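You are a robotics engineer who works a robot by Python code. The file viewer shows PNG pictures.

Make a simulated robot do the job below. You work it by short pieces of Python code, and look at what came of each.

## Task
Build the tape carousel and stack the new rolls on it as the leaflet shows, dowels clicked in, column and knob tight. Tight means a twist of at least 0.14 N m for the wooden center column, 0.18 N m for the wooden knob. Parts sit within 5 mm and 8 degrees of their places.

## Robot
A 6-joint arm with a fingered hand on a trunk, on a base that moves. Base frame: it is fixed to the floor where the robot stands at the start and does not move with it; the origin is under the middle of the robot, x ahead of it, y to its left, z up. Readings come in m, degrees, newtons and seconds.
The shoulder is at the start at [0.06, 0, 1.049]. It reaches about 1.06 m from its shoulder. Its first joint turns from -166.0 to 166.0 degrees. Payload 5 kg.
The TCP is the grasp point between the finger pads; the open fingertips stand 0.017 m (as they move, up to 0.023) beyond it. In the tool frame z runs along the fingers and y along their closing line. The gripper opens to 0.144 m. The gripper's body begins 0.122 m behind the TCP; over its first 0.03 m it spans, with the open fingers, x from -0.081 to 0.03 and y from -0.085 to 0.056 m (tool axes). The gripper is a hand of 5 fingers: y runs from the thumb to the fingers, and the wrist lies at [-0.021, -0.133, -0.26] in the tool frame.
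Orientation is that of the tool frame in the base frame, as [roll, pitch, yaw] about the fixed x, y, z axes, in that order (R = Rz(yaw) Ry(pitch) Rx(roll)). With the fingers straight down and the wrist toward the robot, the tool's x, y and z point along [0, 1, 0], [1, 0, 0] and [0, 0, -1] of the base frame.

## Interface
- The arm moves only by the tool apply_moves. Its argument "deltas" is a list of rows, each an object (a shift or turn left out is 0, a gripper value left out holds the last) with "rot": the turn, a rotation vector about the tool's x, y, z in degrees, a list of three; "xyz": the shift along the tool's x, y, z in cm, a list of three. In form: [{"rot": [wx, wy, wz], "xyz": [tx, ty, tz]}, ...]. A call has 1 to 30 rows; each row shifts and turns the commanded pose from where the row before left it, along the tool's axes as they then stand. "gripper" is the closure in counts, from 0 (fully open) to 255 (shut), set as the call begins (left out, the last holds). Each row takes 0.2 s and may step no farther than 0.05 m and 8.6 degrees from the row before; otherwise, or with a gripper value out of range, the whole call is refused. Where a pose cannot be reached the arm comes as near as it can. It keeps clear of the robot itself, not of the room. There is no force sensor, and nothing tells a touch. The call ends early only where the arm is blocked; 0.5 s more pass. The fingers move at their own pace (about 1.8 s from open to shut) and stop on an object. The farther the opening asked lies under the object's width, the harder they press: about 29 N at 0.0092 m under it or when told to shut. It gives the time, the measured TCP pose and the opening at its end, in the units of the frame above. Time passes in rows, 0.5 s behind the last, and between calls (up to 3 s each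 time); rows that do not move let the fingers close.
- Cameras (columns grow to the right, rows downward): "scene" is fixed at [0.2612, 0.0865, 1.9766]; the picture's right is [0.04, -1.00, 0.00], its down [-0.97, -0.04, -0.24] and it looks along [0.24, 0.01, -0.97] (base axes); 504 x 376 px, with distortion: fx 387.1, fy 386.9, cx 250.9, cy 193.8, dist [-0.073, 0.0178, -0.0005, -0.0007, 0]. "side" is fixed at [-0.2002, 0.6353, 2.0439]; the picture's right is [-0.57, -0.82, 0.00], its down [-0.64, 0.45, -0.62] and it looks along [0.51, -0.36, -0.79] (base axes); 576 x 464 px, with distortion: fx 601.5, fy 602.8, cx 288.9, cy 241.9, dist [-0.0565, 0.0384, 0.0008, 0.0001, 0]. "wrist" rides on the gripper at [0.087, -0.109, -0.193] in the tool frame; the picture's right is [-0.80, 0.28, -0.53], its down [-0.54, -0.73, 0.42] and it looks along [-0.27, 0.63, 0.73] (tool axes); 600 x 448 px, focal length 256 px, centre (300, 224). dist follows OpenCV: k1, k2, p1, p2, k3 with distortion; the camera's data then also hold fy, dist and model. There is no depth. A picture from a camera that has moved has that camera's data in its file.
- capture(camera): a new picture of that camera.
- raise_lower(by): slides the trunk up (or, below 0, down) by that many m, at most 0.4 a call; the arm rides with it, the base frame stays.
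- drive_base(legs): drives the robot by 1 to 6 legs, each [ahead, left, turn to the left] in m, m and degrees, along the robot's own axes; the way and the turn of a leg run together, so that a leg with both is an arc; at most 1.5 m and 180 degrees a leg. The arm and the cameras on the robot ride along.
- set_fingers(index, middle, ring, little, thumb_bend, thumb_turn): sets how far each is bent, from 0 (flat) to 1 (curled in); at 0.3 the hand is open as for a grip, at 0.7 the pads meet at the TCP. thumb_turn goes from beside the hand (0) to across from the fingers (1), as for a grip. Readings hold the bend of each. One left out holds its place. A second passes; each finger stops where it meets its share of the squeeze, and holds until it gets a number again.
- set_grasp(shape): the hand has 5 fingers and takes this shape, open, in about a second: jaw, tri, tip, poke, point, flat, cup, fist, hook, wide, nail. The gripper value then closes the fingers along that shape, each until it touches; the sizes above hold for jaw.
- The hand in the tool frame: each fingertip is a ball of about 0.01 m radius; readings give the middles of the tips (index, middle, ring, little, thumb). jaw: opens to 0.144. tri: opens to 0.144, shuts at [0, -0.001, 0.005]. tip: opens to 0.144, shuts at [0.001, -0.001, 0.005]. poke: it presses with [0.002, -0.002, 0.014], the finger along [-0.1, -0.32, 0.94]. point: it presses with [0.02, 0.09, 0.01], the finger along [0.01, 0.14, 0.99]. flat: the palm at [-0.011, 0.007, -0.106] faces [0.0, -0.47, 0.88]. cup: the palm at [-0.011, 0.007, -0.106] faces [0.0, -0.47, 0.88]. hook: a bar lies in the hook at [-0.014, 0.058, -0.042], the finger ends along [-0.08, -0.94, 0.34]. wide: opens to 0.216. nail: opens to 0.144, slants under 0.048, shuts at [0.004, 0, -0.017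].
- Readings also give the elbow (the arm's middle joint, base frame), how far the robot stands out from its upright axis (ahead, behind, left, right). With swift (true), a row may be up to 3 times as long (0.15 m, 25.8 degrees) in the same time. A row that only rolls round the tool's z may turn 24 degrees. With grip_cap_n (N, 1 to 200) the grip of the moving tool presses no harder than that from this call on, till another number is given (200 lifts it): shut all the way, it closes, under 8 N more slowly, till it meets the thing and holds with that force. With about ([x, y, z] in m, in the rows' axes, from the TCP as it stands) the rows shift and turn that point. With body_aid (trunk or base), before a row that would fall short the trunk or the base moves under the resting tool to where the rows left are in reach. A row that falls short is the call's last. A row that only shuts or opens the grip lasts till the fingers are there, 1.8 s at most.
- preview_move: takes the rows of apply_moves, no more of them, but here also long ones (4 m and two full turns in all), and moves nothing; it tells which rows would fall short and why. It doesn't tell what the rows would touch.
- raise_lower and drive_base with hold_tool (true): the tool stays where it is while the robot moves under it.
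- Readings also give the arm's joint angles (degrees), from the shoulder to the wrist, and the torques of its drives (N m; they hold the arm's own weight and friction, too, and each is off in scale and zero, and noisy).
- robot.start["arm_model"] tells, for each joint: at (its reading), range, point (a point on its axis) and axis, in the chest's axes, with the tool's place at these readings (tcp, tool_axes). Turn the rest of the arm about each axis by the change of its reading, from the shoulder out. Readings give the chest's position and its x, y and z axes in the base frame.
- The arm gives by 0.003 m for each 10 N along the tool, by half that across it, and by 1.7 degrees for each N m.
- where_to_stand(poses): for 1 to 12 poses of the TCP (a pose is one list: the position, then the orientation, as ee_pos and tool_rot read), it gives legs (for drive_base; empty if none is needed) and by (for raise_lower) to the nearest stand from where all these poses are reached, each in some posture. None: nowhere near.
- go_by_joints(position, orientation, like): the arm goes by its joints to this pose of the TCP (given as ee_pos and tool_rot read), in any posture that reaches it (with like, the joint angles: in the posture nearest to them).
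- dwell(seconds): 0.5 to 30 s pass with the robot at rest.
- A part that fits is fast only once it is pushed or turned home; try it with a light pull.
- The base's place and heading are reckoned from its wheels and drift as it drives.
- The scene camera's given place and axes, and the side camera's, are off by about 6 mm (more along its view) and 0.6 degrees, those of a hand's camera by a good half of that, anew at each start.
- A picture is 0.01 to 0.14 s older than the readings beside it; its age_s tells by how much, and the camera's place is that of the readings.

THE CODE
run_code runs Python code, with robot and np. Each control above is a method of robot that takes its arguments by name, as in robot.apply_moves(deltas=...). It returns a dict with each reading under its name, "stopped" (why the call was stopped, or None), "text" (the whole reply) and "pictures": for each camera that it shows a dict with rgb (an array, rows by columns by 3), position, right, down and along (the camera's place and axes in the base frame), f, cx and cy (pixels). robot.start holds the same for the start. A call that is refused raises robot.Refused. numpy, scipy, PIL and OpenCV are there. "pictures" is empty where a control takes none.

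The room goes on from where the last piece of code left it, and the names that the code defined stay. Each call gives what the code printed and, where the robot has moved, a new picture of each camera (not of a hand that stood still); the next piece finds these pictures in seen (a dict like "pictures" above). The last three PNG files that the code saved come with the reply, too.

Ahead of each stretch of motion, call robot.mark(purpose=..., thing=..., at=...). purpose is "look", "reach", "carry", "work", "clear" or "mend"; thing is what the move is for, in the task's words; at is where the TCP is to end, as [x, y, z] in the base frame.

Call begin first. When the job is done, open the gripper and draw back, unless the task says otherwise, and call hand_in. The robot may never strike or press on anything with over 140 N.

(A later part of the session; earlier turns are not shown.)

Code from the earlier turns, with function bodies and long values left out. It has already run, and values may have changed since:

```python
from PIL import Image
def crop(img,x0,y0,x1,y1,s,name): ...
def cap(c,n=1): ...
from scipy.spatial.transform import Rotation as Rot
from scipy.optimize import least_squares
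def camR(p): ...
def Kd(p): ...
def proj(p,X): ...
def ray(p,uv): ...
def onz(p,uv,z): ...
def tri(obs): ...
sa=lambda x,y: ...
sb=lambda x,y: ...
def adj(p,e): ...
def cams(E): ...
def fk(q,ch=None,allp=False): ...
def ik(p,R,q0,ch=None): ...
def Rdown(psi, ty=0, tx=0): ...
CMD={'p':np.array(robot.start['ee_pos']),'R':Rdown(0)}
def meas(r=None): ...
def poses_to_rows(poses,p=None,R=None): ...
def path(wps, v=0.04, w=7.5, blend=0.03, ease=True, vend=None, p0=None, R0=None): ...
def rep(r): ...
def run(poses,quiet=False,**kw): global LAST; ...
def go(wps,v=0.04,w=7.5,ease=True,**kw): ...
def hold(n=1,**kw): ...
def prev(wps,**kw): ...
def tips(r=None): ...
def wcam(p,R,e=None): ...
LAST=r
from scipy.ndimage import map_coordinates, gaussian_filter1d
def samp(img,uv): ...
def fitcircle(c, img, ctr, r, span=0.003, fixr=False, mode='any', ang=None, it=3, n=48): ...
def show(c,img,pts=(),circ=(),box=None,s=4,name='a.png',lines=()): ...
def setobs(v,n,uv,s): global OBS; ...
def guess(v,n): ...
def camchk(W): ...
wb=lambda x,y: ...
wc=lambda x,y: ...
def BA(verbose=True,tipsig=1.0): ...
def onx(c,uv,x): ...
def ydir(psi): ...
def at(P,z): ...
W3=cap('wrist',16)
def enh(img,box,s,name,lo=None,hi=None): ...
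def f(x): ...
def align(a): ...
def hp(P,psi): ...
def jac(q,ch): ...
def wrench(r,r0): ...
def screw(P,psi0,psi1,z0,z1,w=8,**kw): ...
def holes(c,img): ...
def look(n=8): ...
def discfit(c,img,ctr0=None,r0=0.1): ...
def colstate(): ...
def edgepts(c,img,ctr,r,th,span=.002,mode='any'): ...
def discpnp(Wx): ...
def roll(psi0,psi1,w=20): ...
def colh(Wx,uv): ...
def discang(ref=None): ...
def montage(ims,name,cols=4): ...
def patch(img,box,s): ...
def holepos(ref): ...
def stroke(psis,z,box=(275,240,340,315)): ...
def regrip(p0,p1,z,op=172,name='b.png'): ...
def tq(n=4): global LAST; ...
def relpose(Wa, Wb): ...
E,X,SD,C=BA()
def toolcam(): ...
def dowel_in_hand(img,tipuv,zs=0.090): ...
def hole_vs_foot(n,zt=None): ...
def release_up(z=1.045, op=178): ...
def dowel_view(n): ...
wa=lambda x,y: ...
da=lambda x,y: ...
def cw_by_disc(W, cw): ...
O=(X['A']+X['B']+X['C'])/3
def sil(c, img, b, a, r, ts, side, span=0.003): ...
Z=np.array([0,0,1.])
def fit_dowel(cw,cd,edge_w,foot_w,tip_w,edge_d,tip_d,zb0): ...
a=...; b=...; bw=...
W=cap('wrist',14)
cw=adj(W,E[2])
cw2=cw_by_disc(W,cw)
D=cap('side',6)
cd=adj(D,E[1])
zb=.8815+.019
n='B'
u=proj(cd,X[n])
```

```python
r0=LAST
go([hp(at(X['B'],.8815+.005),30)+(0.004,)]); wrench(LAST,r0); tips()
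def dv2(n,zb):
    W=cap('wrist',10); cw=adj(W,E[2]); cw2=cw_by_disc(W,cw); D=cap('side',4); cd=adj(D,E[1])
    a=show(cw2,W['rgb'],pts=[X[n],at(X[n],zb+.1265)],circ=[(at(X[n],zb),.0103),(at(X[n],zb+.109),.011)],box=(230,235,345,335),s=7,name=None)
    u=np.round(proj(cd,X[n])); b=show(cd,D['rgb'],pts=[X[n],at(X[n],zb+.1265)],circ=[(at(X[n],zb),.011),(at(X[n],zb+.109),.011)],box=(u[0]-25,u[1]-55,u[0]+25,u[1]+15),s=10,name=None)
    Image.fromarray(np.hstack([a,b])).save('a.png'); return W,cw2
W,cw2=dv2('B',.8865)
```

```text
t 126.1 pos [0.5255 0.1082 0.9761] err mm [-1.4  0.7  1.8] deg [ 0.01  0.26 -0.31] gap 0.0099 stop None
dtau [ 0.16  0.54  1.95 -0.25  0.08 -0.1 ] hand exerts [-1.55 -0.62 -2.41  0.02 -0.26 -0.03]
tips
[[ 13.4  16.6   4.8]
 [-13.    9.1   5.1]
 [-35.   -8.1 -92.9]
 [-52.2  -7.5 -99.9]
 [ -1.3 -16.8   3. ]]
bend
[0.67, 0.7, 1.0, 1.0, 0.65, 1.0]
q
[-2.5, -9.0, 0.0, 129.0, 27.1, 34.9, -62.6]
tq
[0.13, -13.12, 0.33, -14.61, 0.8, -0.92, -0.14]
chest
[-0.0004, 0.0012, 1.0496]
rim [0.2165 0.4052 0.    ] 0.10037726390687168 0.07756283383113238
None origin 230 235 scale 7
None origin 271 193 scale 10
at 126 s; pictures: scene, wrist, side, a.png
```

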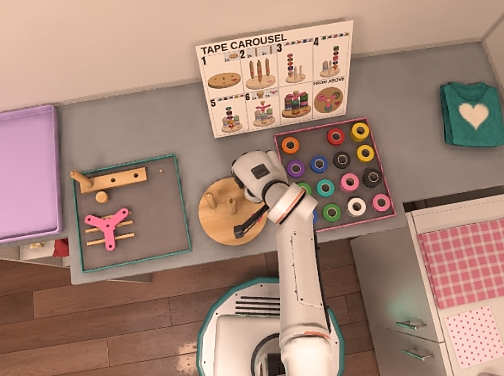

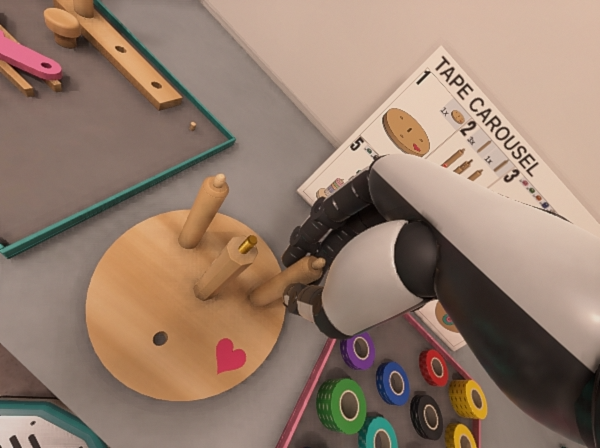

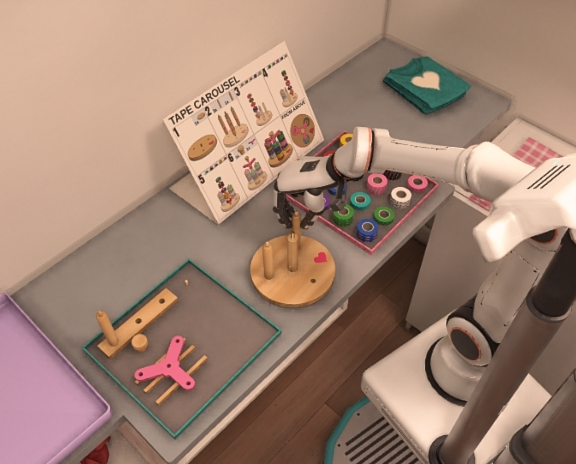

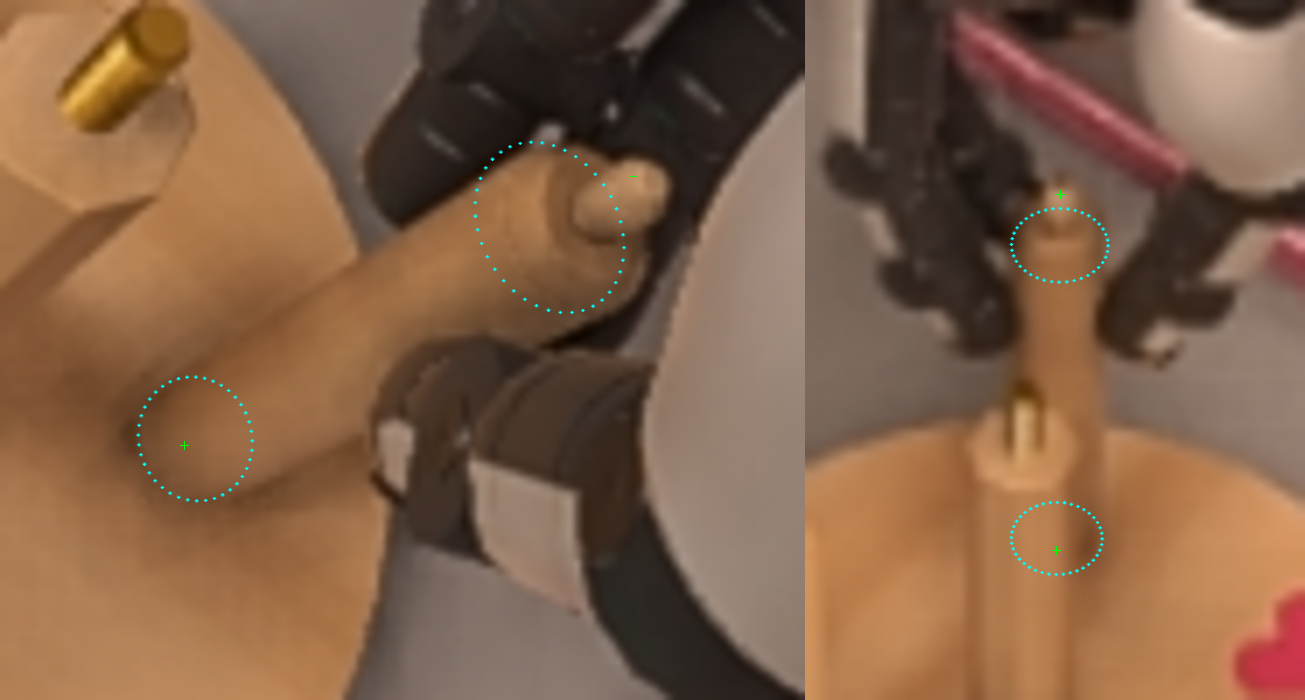

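```python
robot.mark(purpose='work',thing='dowel',at=at(X['B'],0.968).tolist())
go([hp(at(X['B'],.8815-.0115),30)+(0.004,)]); wrench(LAST,r0); tips()
W,cw2=dv2('B',.8815)
```

```text
t 127.4 pos [0.5269 0.1082 0.9689] err mm [-0.   0.7 11.1] deg [ 0.3  -0.04 -0.11] gap 0.0107 stop None
dtau [-0.37  7.93  9.23 -1.55 -0.05 -0.45] hand exerts [  0.47   0.35 -19.27  -0.28  -0.42  -0.11]
tips
[[ 13.4  16.6   4.8]
 [-14.4   7.5   3.9]
 [-35.   -8.1 -92.9]
 [-52.2  -7.5 -99.9]
 [ -0.8 -16.1   3.1]]
bend
[0.67, 0.71, 1.0, 1.0, 0.65, 1.0]
q
[-2.5, -8.3, 0.0, 129.7, 29.7, 33.2, -64.4]
tq
[-0.4, -5.73, 0.19, -7.33, -0.5, -1.05, -0.49]
chest
[-0.0005, 0.0007, 1.0495]
rim [0.0074 0.0602 0.    ] 0.10046154308372113 0.08480454306546148
None origin 230 235 scale 7
None origin 271 193 scale 10
at 127 s; pictures: scene, wrist, side, a.png
```

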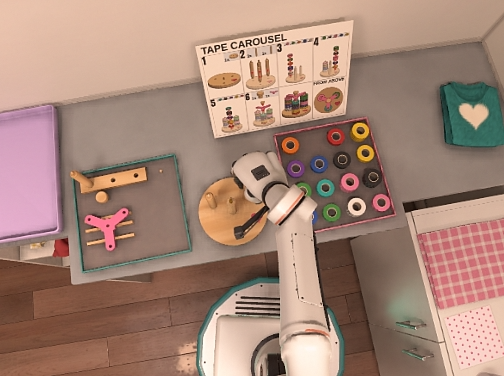

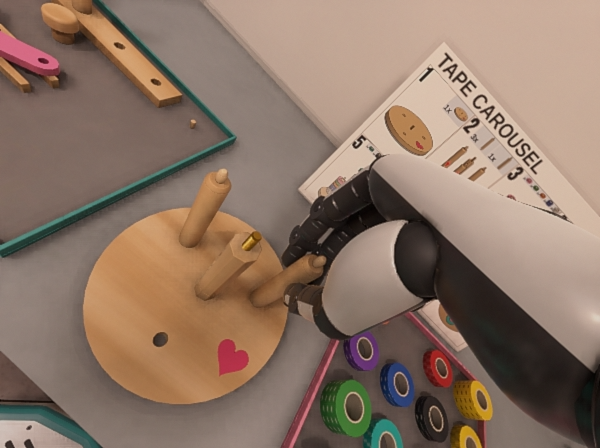

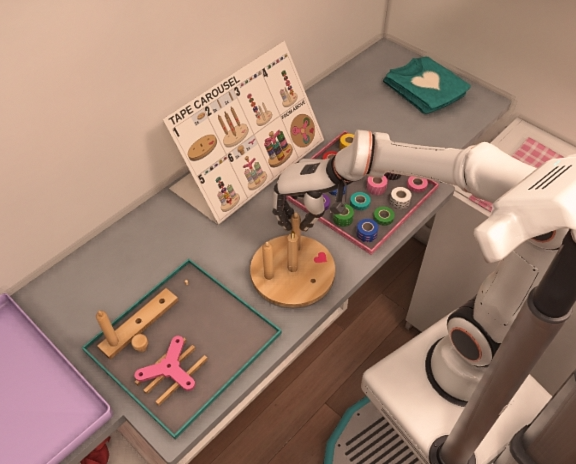

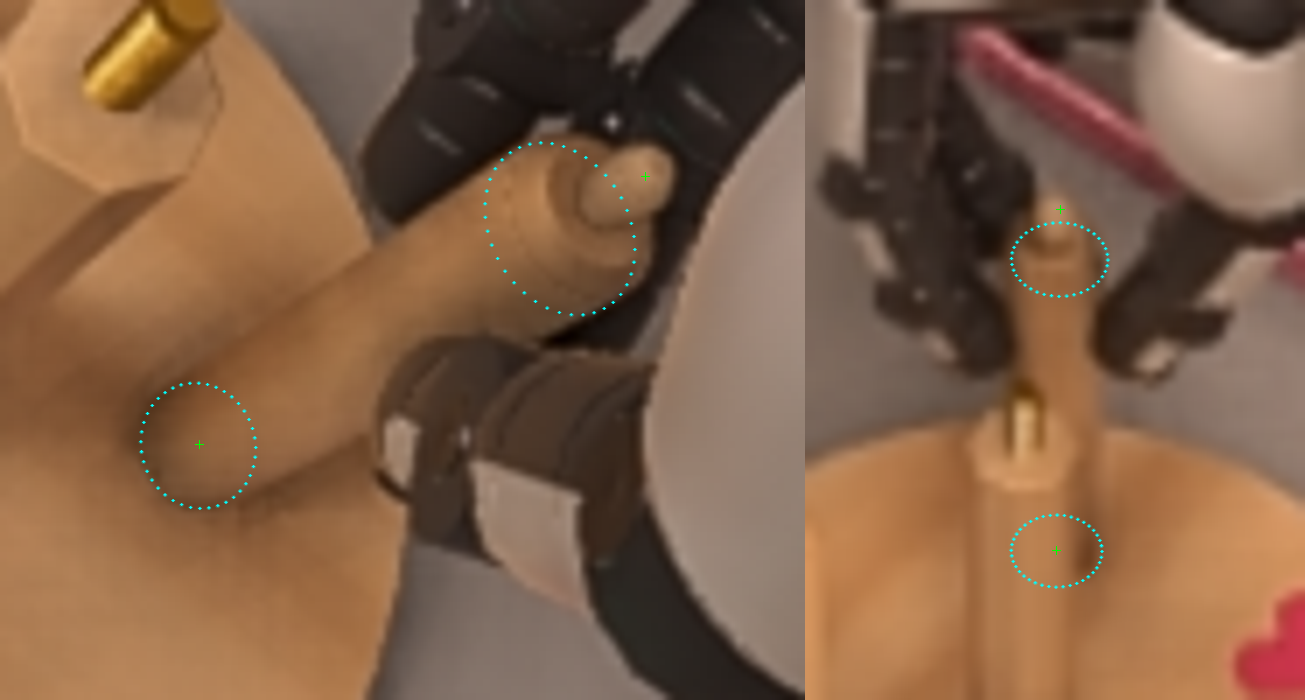

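```python
go([(at(CMD['p'],0.9715),None,0.006)]); wrench(LAST,r0); tips()
W,cw2=dv2('B',.8815)
```

```text
t 128.9 pos [0.5263 0.1087 0.9695] err mm [-0.6  1.2 -2. ] deg [-0.04  0.35 -0.21] gap 0.0021 stop None
dtau [ 0.9  -4.94 -5.    0.54 -0.67 -0.01] hand exerts [ 0.25 -1.76 10.16  0.07 -0.08  0.08]
tips
[[ 15.3  18.7   8.4]
 [-13.   -1.    1.4]
 [-35.   -8.1 -92.9]
 [-52.2  -7.5 -99.9]
 [ -1.1 -11.7   3.4]]
bend
[0.63, 0.73, 1.0, 1.0, 0.68, 1.0]
q
[-2.6, -8.6, 0.0, 129.6, 28.6, 33.9, -63.8]
tq
[0.87, -18.6, 0.45, -21.56, 1.59, -1.67, -0.05]
chest
[0.0019, 0.0005, 1.0475]
rim [0.1429 1.4538 0.    ] 0.1009001437145317 0.0801810440467926
None origin 230 235 scale 7
None origin 271 193 scale 10
at 129 s; pictures: scene, wrist, side, a.png
```

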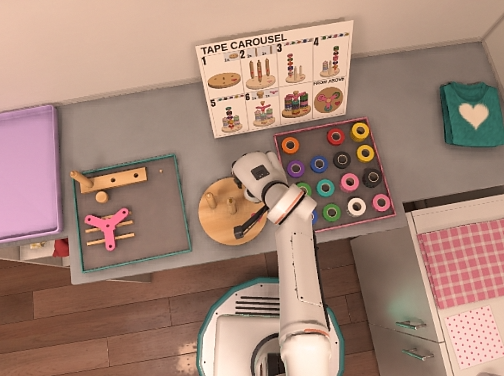

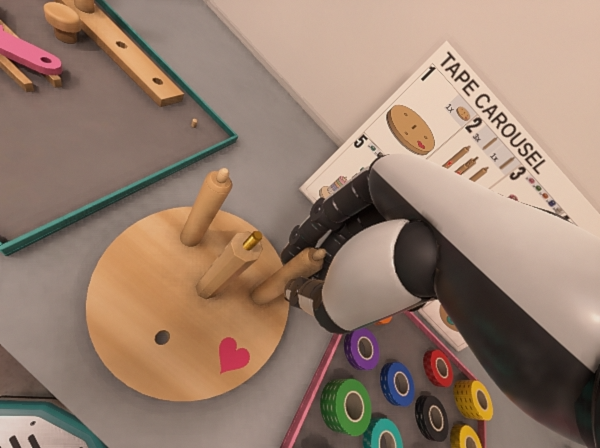

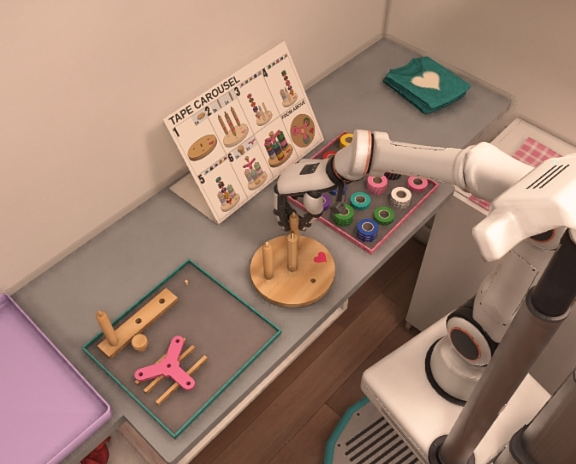

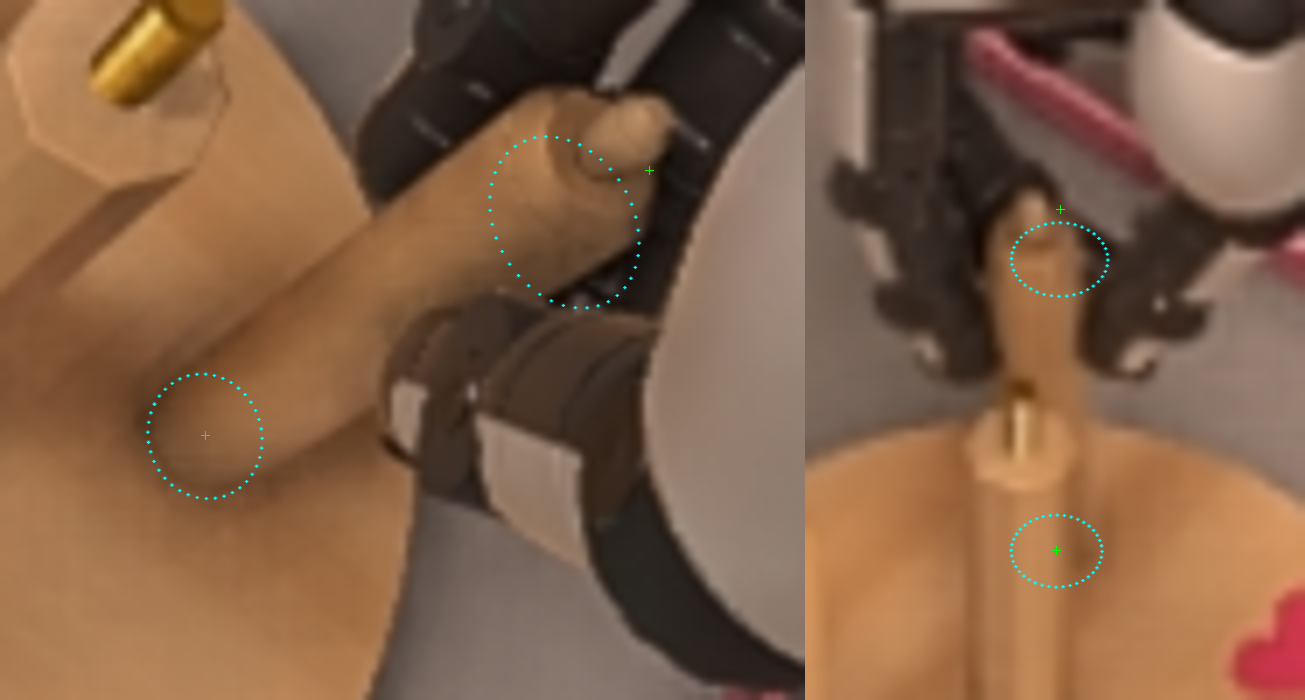

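```python
robot.mark(purpose='clear',thing='dowel',at=at(CMD['p'],1.045).tolist())
run([(CMD['p']-[0,0,.002],CMD['R'])]*4,gripper=172); tips(); wrench(LAST,r0)
W,cw2=dv2('B',.8815); holes(cw2,W['rgb']); D=cap('side',4); holes(adj(D,E[1]),D['rgb'])
```

```text
t 130.2 pos [0.527  0.1086 0.9692] err mm [ 0.1  1.1 -0.3] deg [-0.08  0.21 -0.21] gap 0.0468 stop None
tips
[[ 13.7  33.8   5.5]
 [-12.5  36.1   5.6]
 [-34.8 -10.7 -80.9]
 [-52.2 -11.2 -93.5]
 [ -0.2 -35.    4. ]]
bend
[0.57, 0.56, 0.96, 0.99, 0.57, 1.0]
q
[-2.6, -8.7, 0.0, 129.6, 28.4, 33.8, -63.5]
tq
[-0.38, -14.07, 0.53, -16.09, 0.86, -1.04, -0.04]
chest
[0.0015, 0.0004, 1.0476]
dtau [-0.35 -0.41  0.47 -0.19 -0.04  0.  ] hand exerts [-1.    0.19  0.04 -0.23 -0.12 -0.16]
rim [0.9003 0.6951 0.    ] 0.10001932549733786 0.07901499668656886
None origin 230 235 scale 7
None origin 271 193 scale 10
  A [ 0.4 -3.1] r 8.0 res 0.40 ang -1.1;  B [-1.5 -1.9] r 8.1 res 0.66 ang -2.3;  C [ 0.2 -0. ] r 6.1 res 0.07 ang 0.1;
  A [0.6 0.2] r 11.5 res 0.45 ang -0.5;  B [-3.8 -3.1] r 4.1 res 0.27 ang -4.7;  C [0.5 0. ] r 5.9 res 0.15 ang 0.1;
at 130 s; pictures: scene, wrist, side, a.png
```

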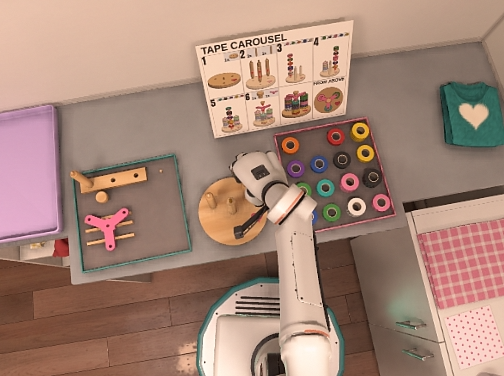

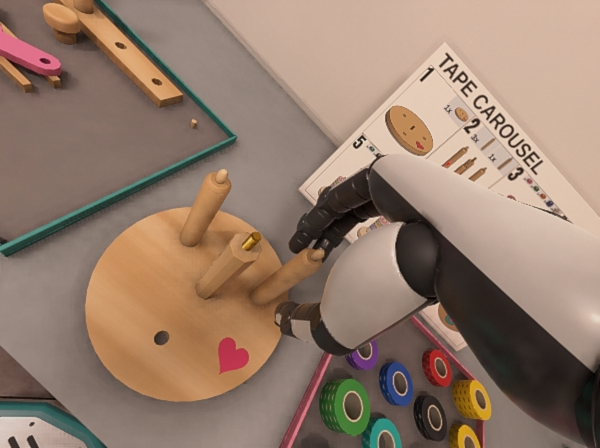

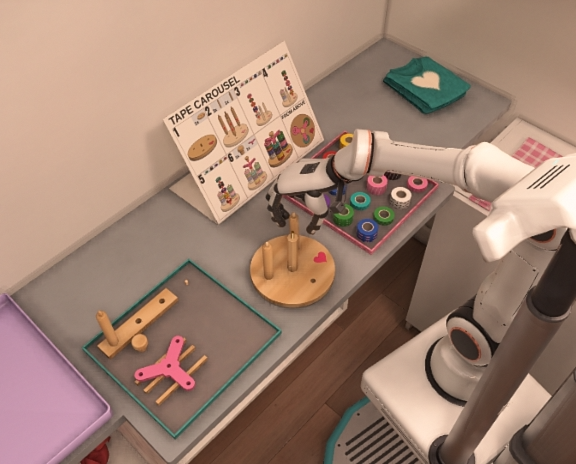

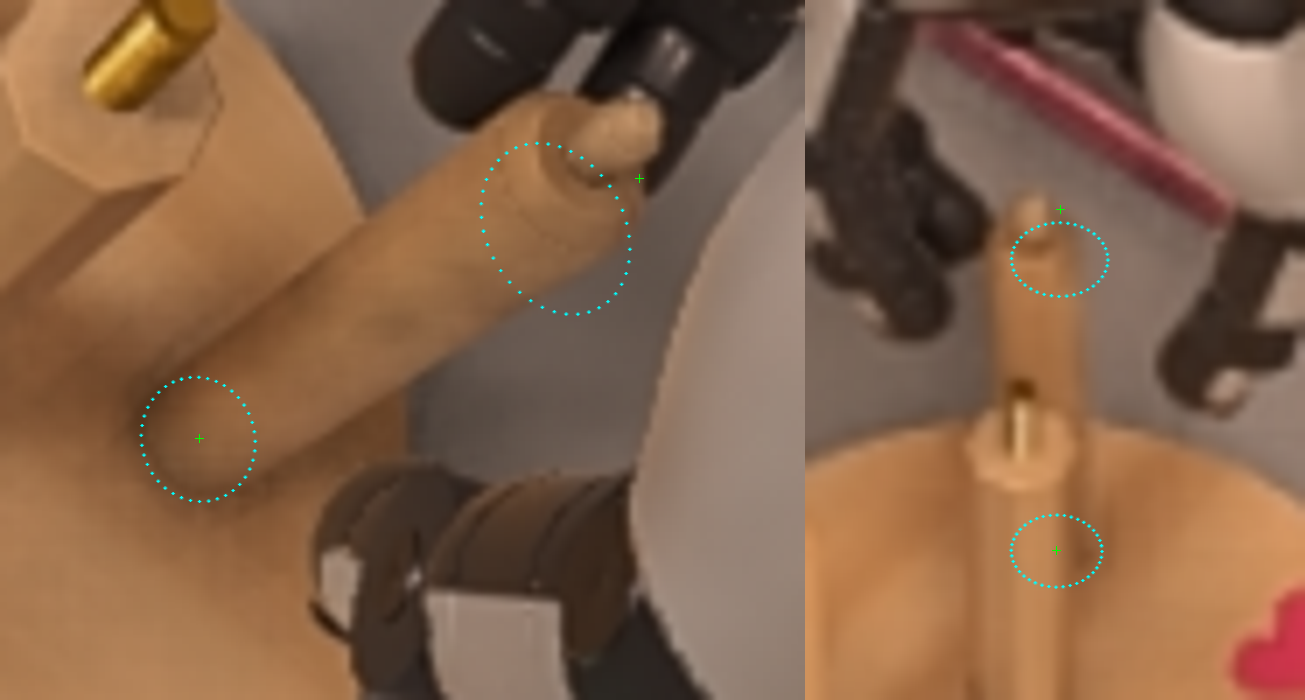

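```python
cd=adj(D,E[1])
tB,res=tri([(cw2,np.array([230+638/7,235+118/7])),(cd,np.array([271+(1033-805)/10,193+205/10]))]); print((tB-X['B'])*1000,res)
t2=onz(cw2,np.array([230+638/7,235+118/7]),.8815+.127); print((t2-X['B'])*1000, 'tool',CMD['R'].T@(t2-CMD['p'])*1000)
D=cap('side',10); S=cap('scene',10)
_=show(cw2,W['rgb'],pts=[at(X['A'],.8815+.1265),at(O,.8815+.135),t2],circ=[(X['A'],.0103),(at(X['A'],.8815+.109),.011),(at(O,.8815+.115),.0123),(X['B'],.0103),(X['B']+(t2-X['B'])*.86,.011)],box=(170,160,340,325),s=6.5,name='a.png')
_=show(adj(D,E[1]),D['rgb'],pts=[at(X['A'],.8815+.1265),at(O,.8815+.135),t2],circ=[(X['A'],.011),(at(X['A'],.8815+.109),.011),(at(O,.8815+.115),.0123),(X['B'],.011),(X['B']+(t2-X['B'])*.86,.011)],box=(245,200,340,310),s=10,name='b.png')
```

```text
[  2.3805   5.8542 129.5732] [array([ 0., -0.]), array([0., 0.])]
[  4.7977   5.7236 127.0304] tool [  7.9413   9.166  -38.6671]
a.png origin 170 160 scale 6.5
b.png origin 245 200 scale 10
at 130 s; pictures: a.png, b.png
```

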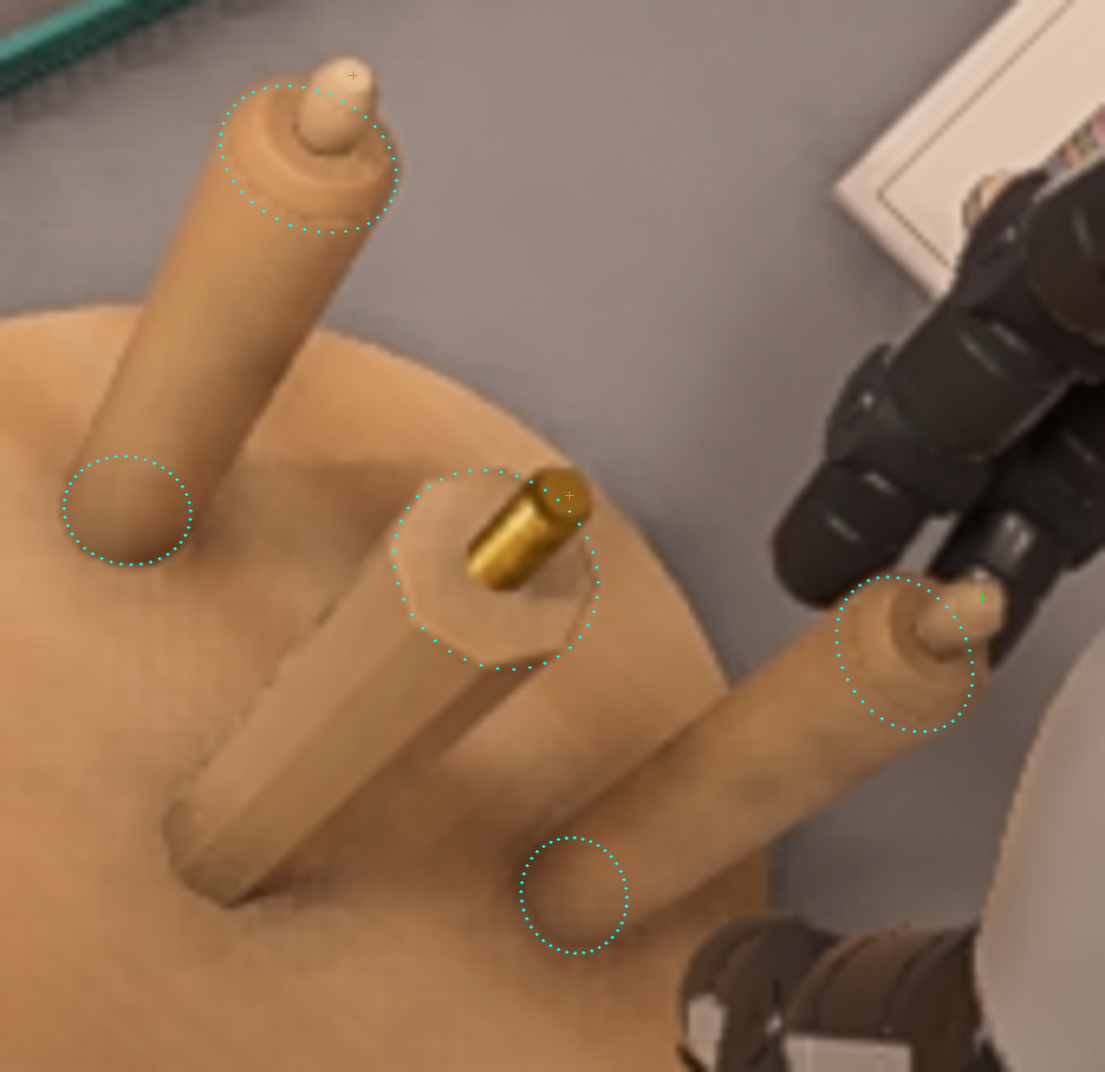

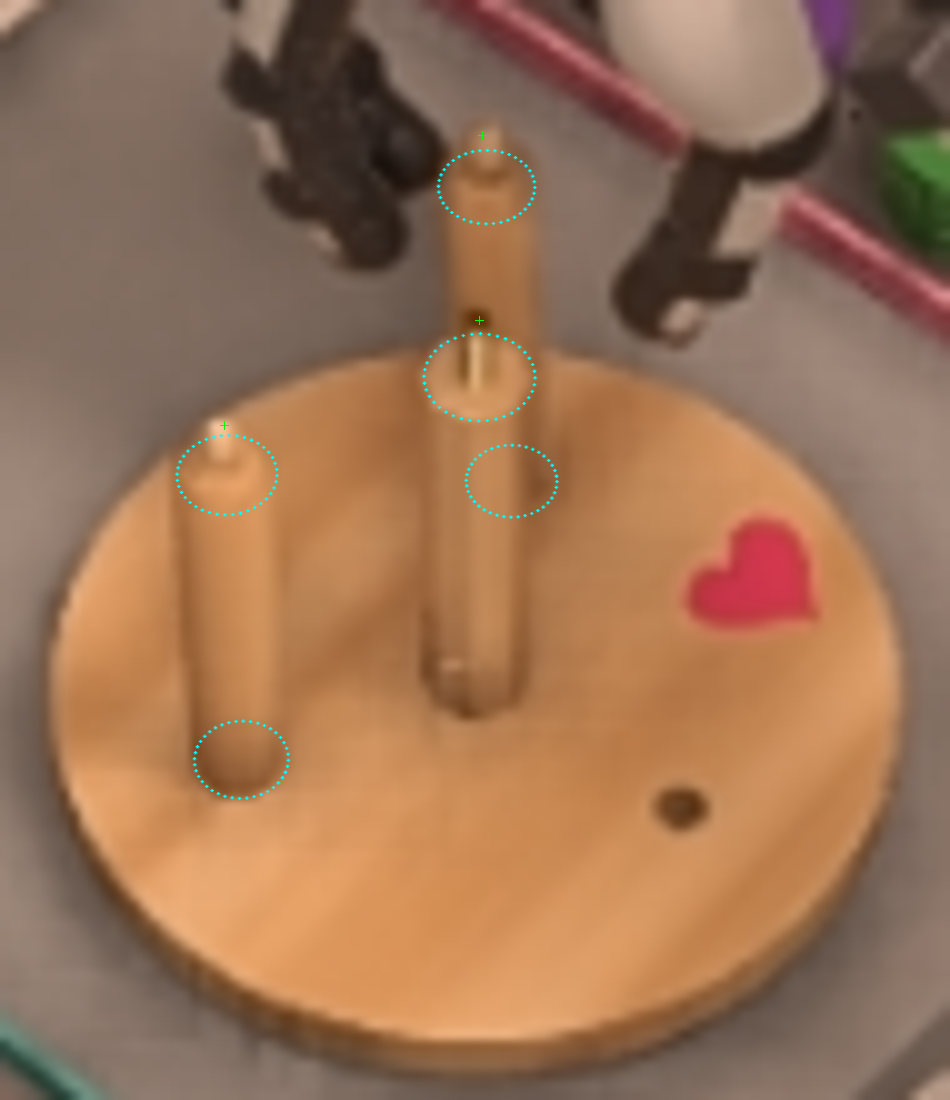

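```python
robot.mark(purpose='mend',thing='dowel',at=at(X['B'],0.968).tolist())
lean=np.array([0.0035,0.0058,0])*0.65; R30=Rdown(30); goff=R30@np.array([-0.0008,0.0035,0])
go([(at(X['B']+lean-goff,0.968),R30,0.006)])
W=cap('wrist',10); c=toolcam(); enh(W['rgb'],(230,235,345,335),9,'b.png')
for side in (1,-1):
    cw2=cw_by_disc(W,adj(W,E[2])); ax=np.array([.0035,.0058,.127]); ax/=np.linalg.norm(ax)
    print(side,np.round([o[0]*1000 for o in sil(cw2,W['rgb'],X['B'],ax,.011,np.arange(.02,.10,.01),side)],1))
Rt=camR(cw2).T@camR(c); pt=cw2['position']-Rt@c['position']; print('dowel at pad height, tool frame',Rt.T@(at(X['B']+lean,.963)-pt)*1000); tips()
```

```text
t 131.3 pos [0.5248 0.1143 0.9684] err mm [ 0.6 -0.7  0.4] deg [ 0.4   0.11 -0.4 ] gap 0.0484 stop None
rim [0.5443 1.3089 0.    ] 0.10027402121824457 0.08025175342492308
1 [11.7  8.4 11.  10.9 10.7 10.7  9.8  9.7]
rim [0.5443 1.3089 0.    ] 0.10027402121824457 0.08025175342492308
-1 [13.5 12.2 10.8 10.9 11.2 11.  11.3 11.7]
dowel at pad height, tool frame [-1.3148  3.155   4.0587]
tips
[[ 13.7  33.8   5.5]
 [-12.5  33.7   6.4]
 [-34.7  -9.6 -78.9]
 [-51.8 -11.3 -87.8]
 [ -0.2 -35.    4. ]]
bend
[0.57, 0.57, 0.95, 0.96, 0.56, 1.0]
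q
[-4.7, -8.5, 0.0, 129.1, 23.8, 33.5, -57.8]
tq
[-0.14, -14.59, 0.32, -15.94, 0.91, -1.26, -0.11]
chest
[0.0015, 0.0004, 1.0476]
at 131 s; pictures: scene, wrist, side, b.png
```

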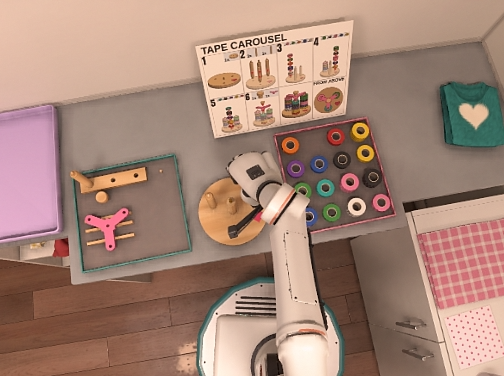

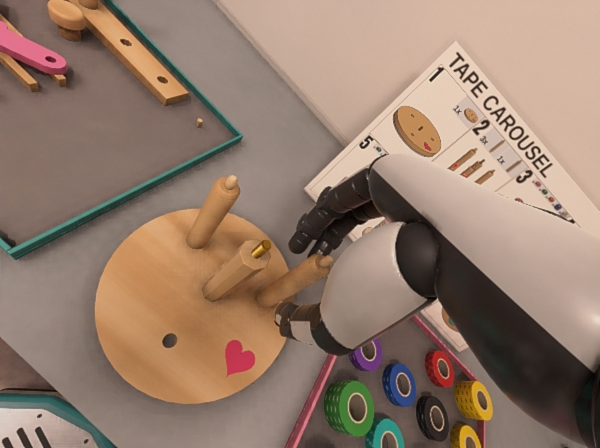

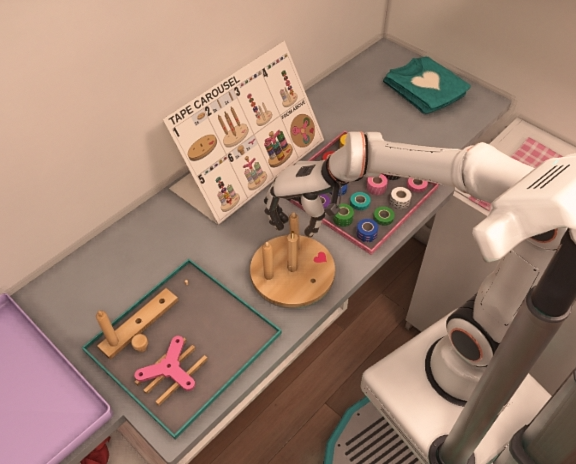

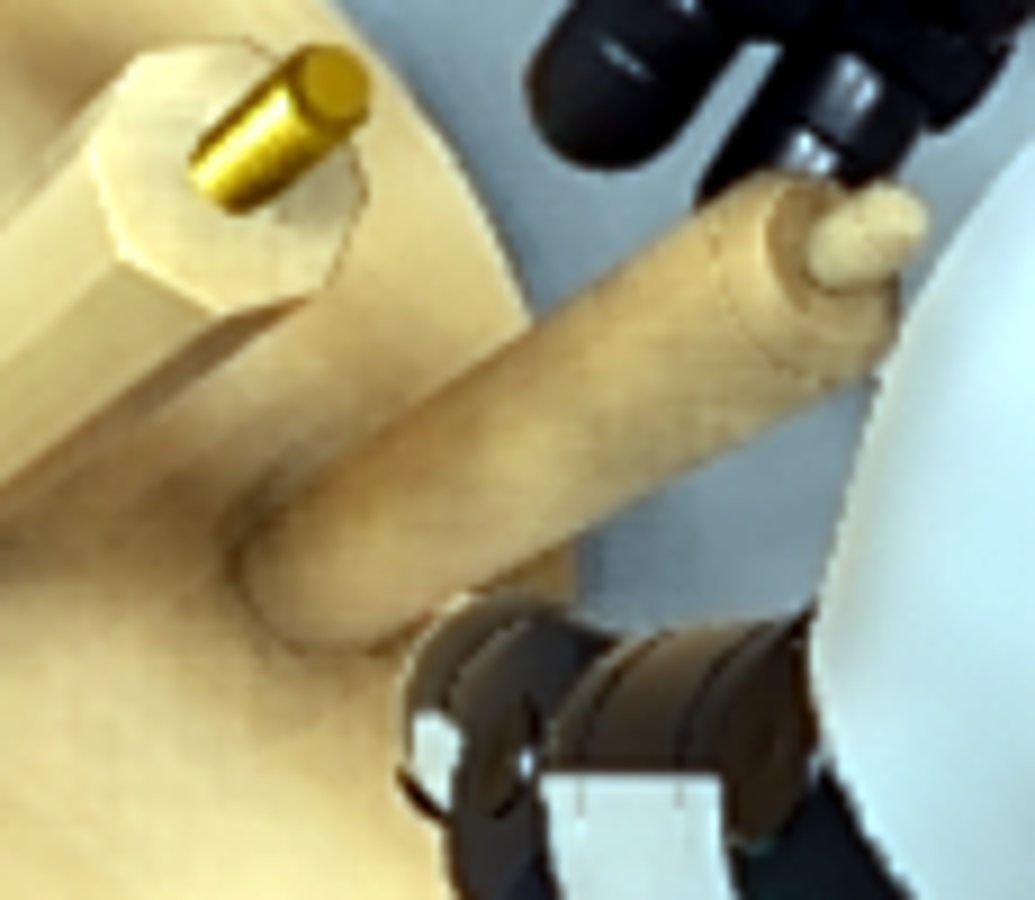

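```python
r0=LAST
hold(1,gripper=255); tips()
ax=np.array([.004,.0058,.127]); HELD={'b':CMD['R'].T@(X['B']-CMD['p']),'Rc':align(-CMD['R'].T@ax)}
go([hp(at(X['B'],.8815-.001),30)+(0.003,)],w=1.5); wrench(LAST,r0); tips()
W,cw2=dv2('B',.8815)
```

```text
t 133.6 pos [0.5249 0.1145 0.9681] err mm [ 0.7 -0.5  0.1] deg [ 0.45  0.03 -0.4 ] gap 0.0101 stop None
tips
[[ 11.9   9.9   6.5]
 [-11.4  16.8   5. ]
 [-34.9  -9.8 -84.5]
 [-50.8 -10.5 -94.1]
 [  0.  -18.4   4.5]]
bend
[0.69, 0.67, 0.98, 0.99, 0.66, 1.0]
q
[-4.7, -8.5, 0.0, 129.2, 24.1, 33.4, -58.1]
tq
[0.38, -15.04, 0.36, -16.19, 0.81, -1.2, -0.12]
chest
[0.0016, 0.0004, 1.0476]
t 135.0 pos [0.5208 0.1114 0.9681] err mm [-0.7  0.3  1.1] deg [ 0.24 -0.13 -0.04] gap 0.0085 stop None
dtau [-0.27  1.59  0.72 -0.25  0.37  0.01] hand exerts [-0.07  0.37 -1.65 -0.05  0.31  0.09]
tips
[[ 12.6  10.    6.2]
 [-13.   17.3   5.6]
 [-34.6  -6.3 -93.5]
 [-53.5  -7.3 -99.8]
 [  0.  -18.4   4.5]]
bend
[0.69, 0.66, 1.0, 1.0, 0.66, 1.0]
q
[-2.2, -9.7, 0.0, 131.5, 33.3, 33.1, -67.6]
tq
[-0.41, -13.0, 0.48, -15.22, 0.66, -0.89, -0.1]
chest
[0.0015, 0.0004, 1.0476]
rim [0.2526 0.4371 0.    ] 0.10075320983542986 0.09286604727742898
None origin 230 235 scale 7
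None origin 271 193 scale 10
at 135 s; pictures: scene, wrist, side, a.png
```

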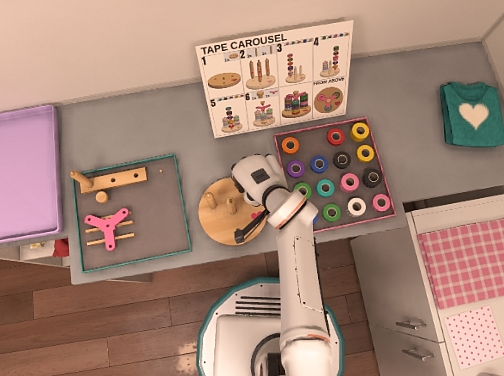

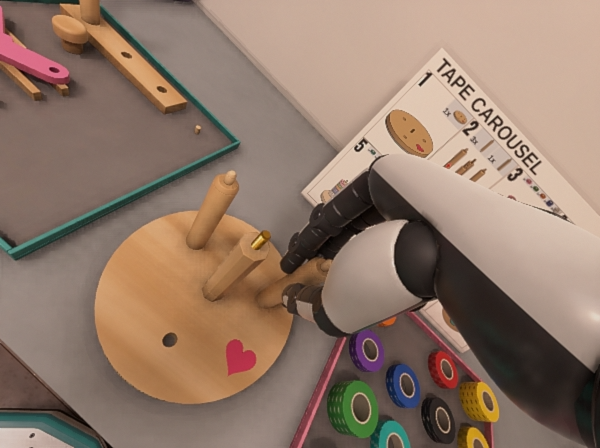

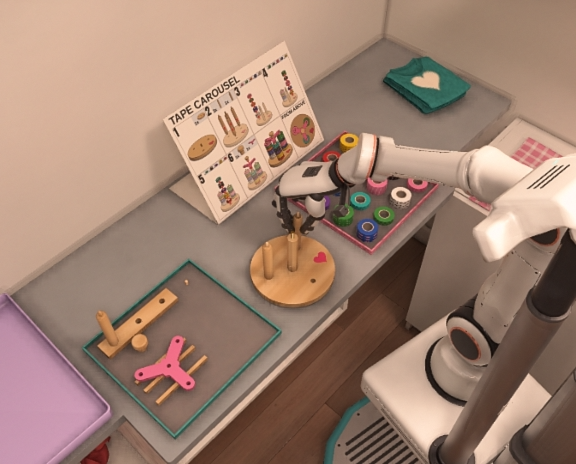

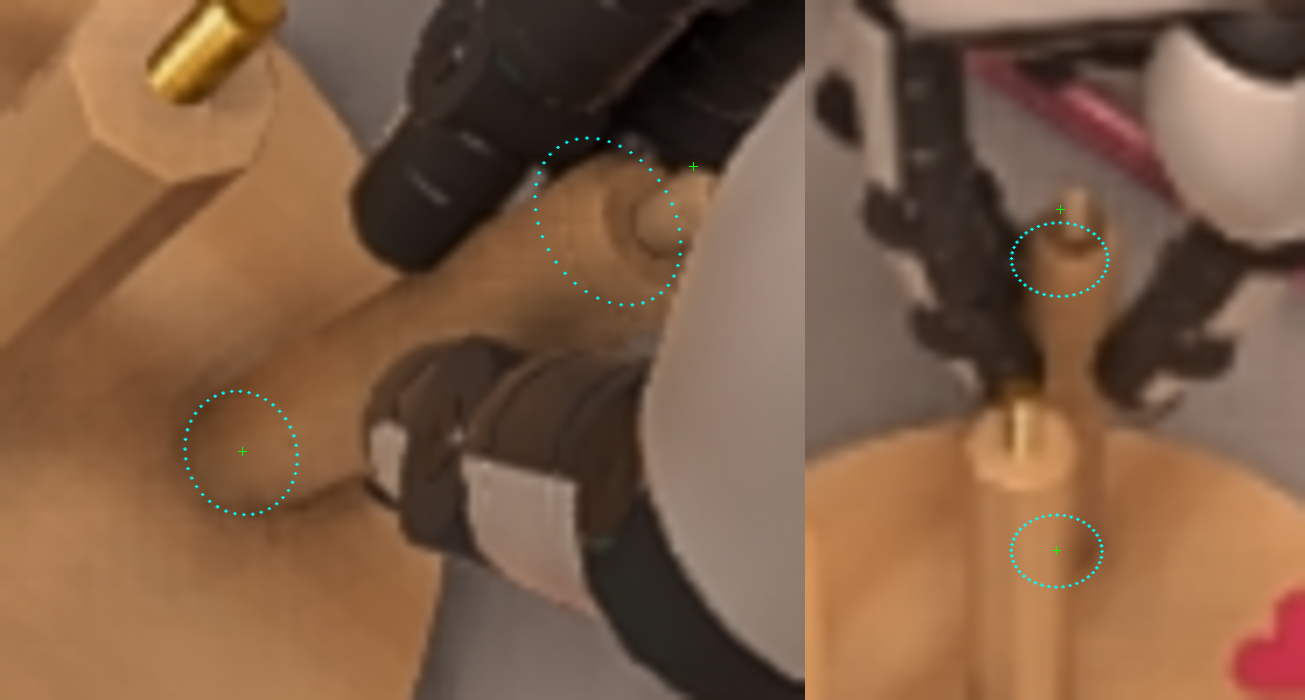

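```python
go([(CMD['p']+[0,0,.004],None,0.003)]); wrench(LAST,r0); tips()
W,cw2=dv2('B',.8815)
```

```text
t 136.3 pos [0.5212 0.1112 0.9685] err mm [-0.3  0.1 -2.5] deg [ 0.17  0.18 -0.03] gap 0.0087 stop None
dtau [ 0.32 -1.75 -3.6   0.62  0.13  0.08] hand exerts [ 1.27 -0.1   5.96  0.27  0.33  0.31]
tips
[[ 12.5   8.    4.7]
 [-14.   16.5   6.4]
 [-34.6  -6.3 -93.5]
 [-53.5  -7.3 -99.8]
 [ -1.3 -17.6   4.6]]
bend
[0.7, 0.66, 1.0, 1.0, 0.66, 1.0]
q
[-2.2, -9.7, 0.0, 131.4, 33.0, 33.3, -67.5]
tq
[0.18, -16.34, 0.46, -19.54, 1.53, -1.13, -0.03]
chest
[0.0018, 0.0005, 1.0475]
rim [1.3726 0.0168 0.    ] 0.10033308490429549 0.08764113542784197
None origin 230 235 scale 7
None origin 271 193 scale 10
at 136 s; pictures: scene, wrist, side, a.png
```

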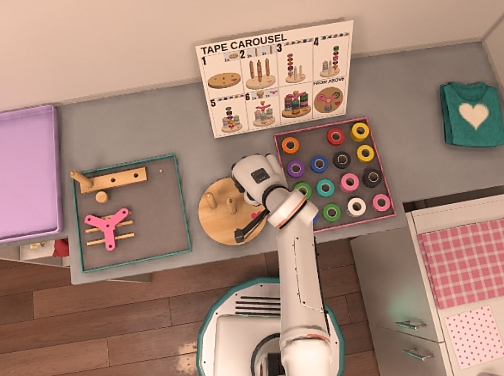

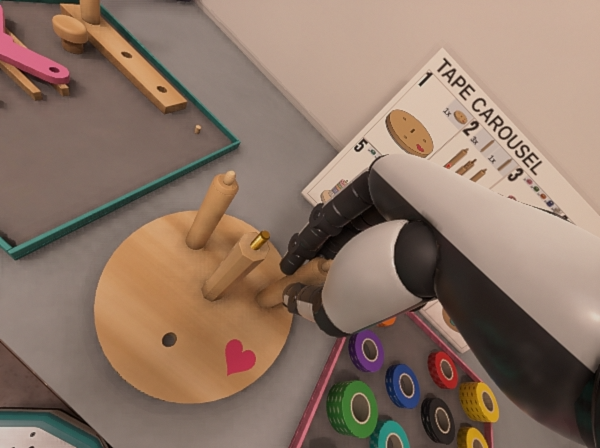

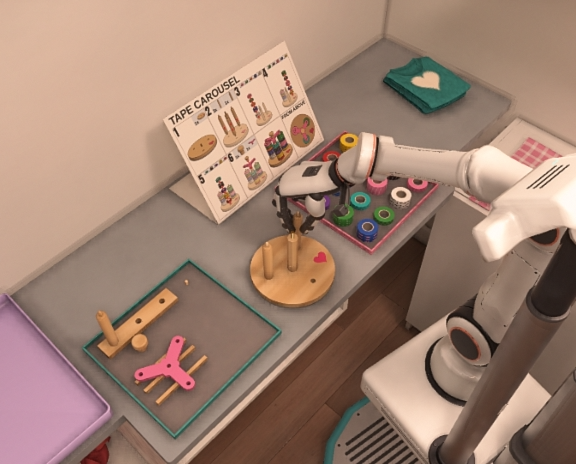

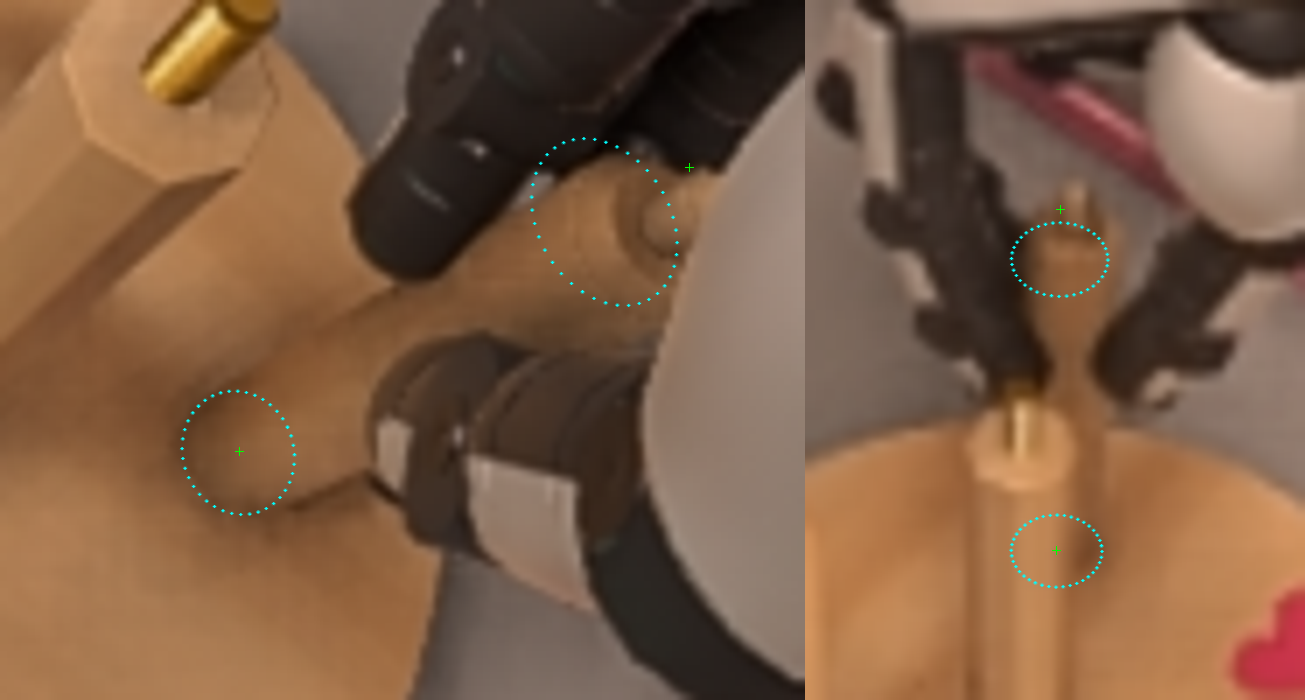

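```python
D=cap('side',10); cd=adj(D,E[1])
for uv in [(271+(1077-805)/10,193+195/10)]:
    print('side',(onz(cd,np.array(uv),.8815+.128)-X['B'])*1000)
# chamfer top ring in the hand camera
for z,r in ((.114,.0078),):
    g0=at(X['B']+[.001,-.0045,0],.8815+z); th=np.arange(0,360,6.); u=proj(cw2,g0+r*np.c_[np.cos(np.radians(th)),np.sin(np.radians(th)),0*th]); ok=u[:,0]<proj(cw2,g0)[0]-2
    ctr,rr,res,k=fitcircle(cw2,W['rgb'],g0,r,span=.002,fixr=True,mode='up',ang=th[ok]); print('ring',(ctr-X['B'])*1000,res,k)
    g0=at(X['A'],.8815+z); ca,ra,res,k=fitcircle(cw2,W['rgb'],g0,r,span=.002,mode='up',ang=np.arange(110,300,6.)); print('ring A',(ca-X['A'])*1000,ra,res,k)
_=show(cw2,W['rgb'],circ=[(ctr,r),(ca,ra)],box=(200,160,345,335),s=7,name='a.png')
```

```text
side [  0.2155  -4.789  128.0304]
ring [  2.6943  -5.0353 114.0304] 0.14282102392549312 1.0
ring A [ -0.6098   0.5689 114.0338] 0.0070697819854971325 0.05285375113208823 0.96875
a.png origin 200 160 scale 7
at 136 s; pictures: a.png
```

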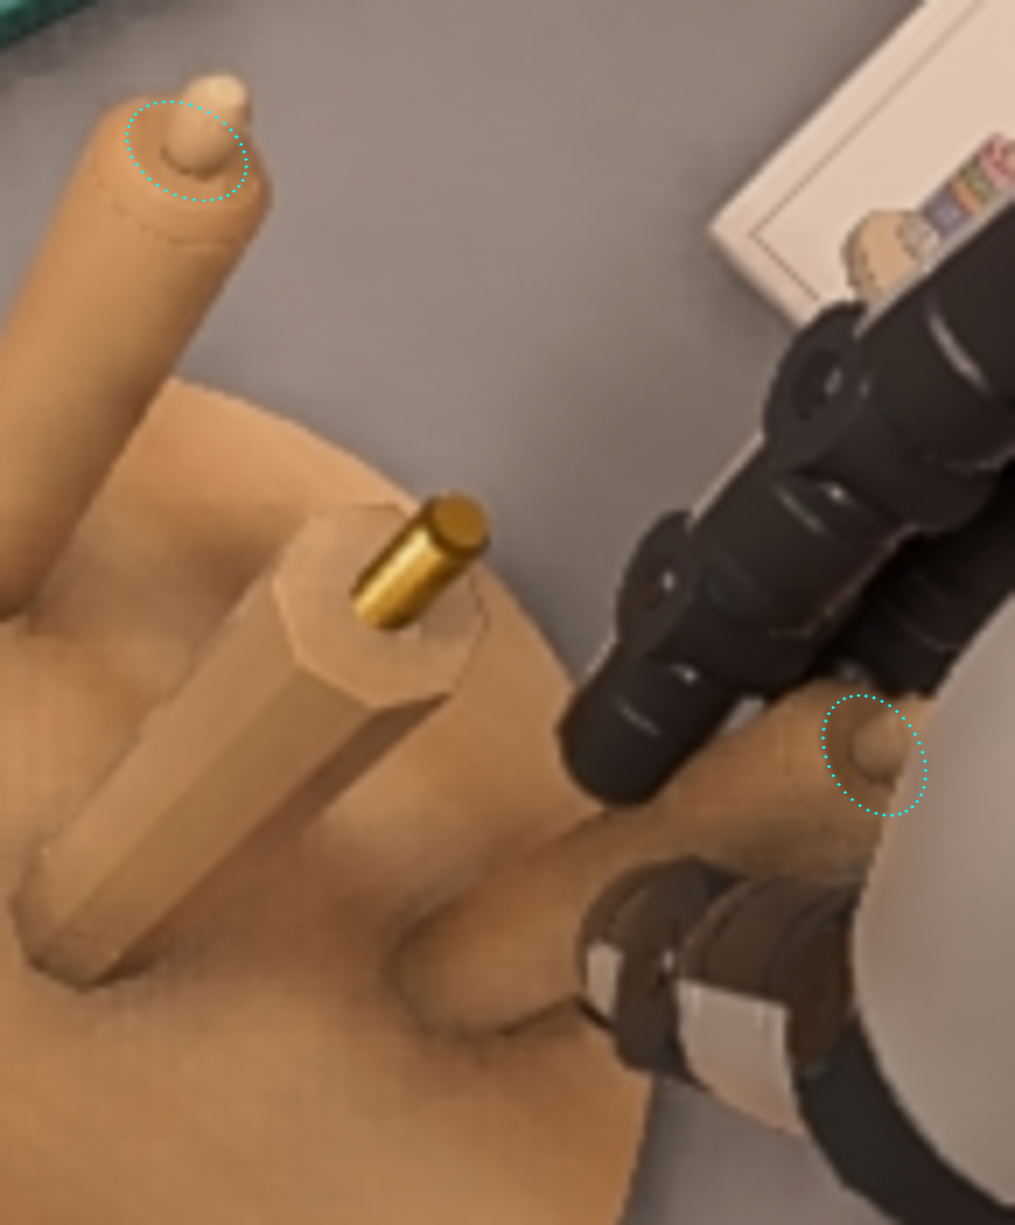

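```python
ax=np.array([.0013,-.005,.120]); pm=at(CMD['p'],0.9677)
HELD={'b':CMD['R'].T@(X['B']-pm),'Rc':align(-CMD['R'].T@ax)}
p1,R1=hp(at(X['B'],.8815),30); print(p1,np.degrees(Rot.from_matrix(R1@CMD['R'].T).as_rotvec()))
go([hp(at(X['B'],.8815-.002),30)+(0.003,),hp(at(X['B'],.8815-.009),30)+(0.004,)],w=1.5); wrench(LAST,r0); tips()
W,cw2=dv2('B',.8815)
```

```text
[0.5205 0.1147 0.9677] [-2.3861 -0.6192 -0.0517]
t 137.8 pos [0.521  0.1165 0.9652] err mm [0.5 1.8 6.5] deg [ 0.33 -0.14  0.02] gap 0.008 stop None
dtau [ 0.46  6.46  5.5  -0.99  0.02 -0.22] hand exerts [  2.47  -0.48 -13.47  -0.06   0.11  -0.  ]
tips
[[ 12.5   8.3   4.9]
 [-14.   16.5   6.4]
 [-34.6  -6.3 -93.5]
 [-53.5  -7.3 -99.8]
 [ -1.3 -17.6   4.6]]
bend
[0.7, 0.66, 1.0, 1.0, 0.66, 1.0]
q
[-4.6, -9.9, 0.0, 131.9, 29.6, 29.9, -62.4]
tq
[0.32, -8.13, 0.38, -10.44, -0.08, -1.24, -0.33]
chest
[-0.0007, 0.0003, 1.05]
rim [0.2505 0.8481 0.    ] 0.10059519080009781 0.09738152220122032
None origin 230 235 scale 7
None origin 271 193 scale 10
at 138 s; pictures: scene, wrist, side, a.png
```

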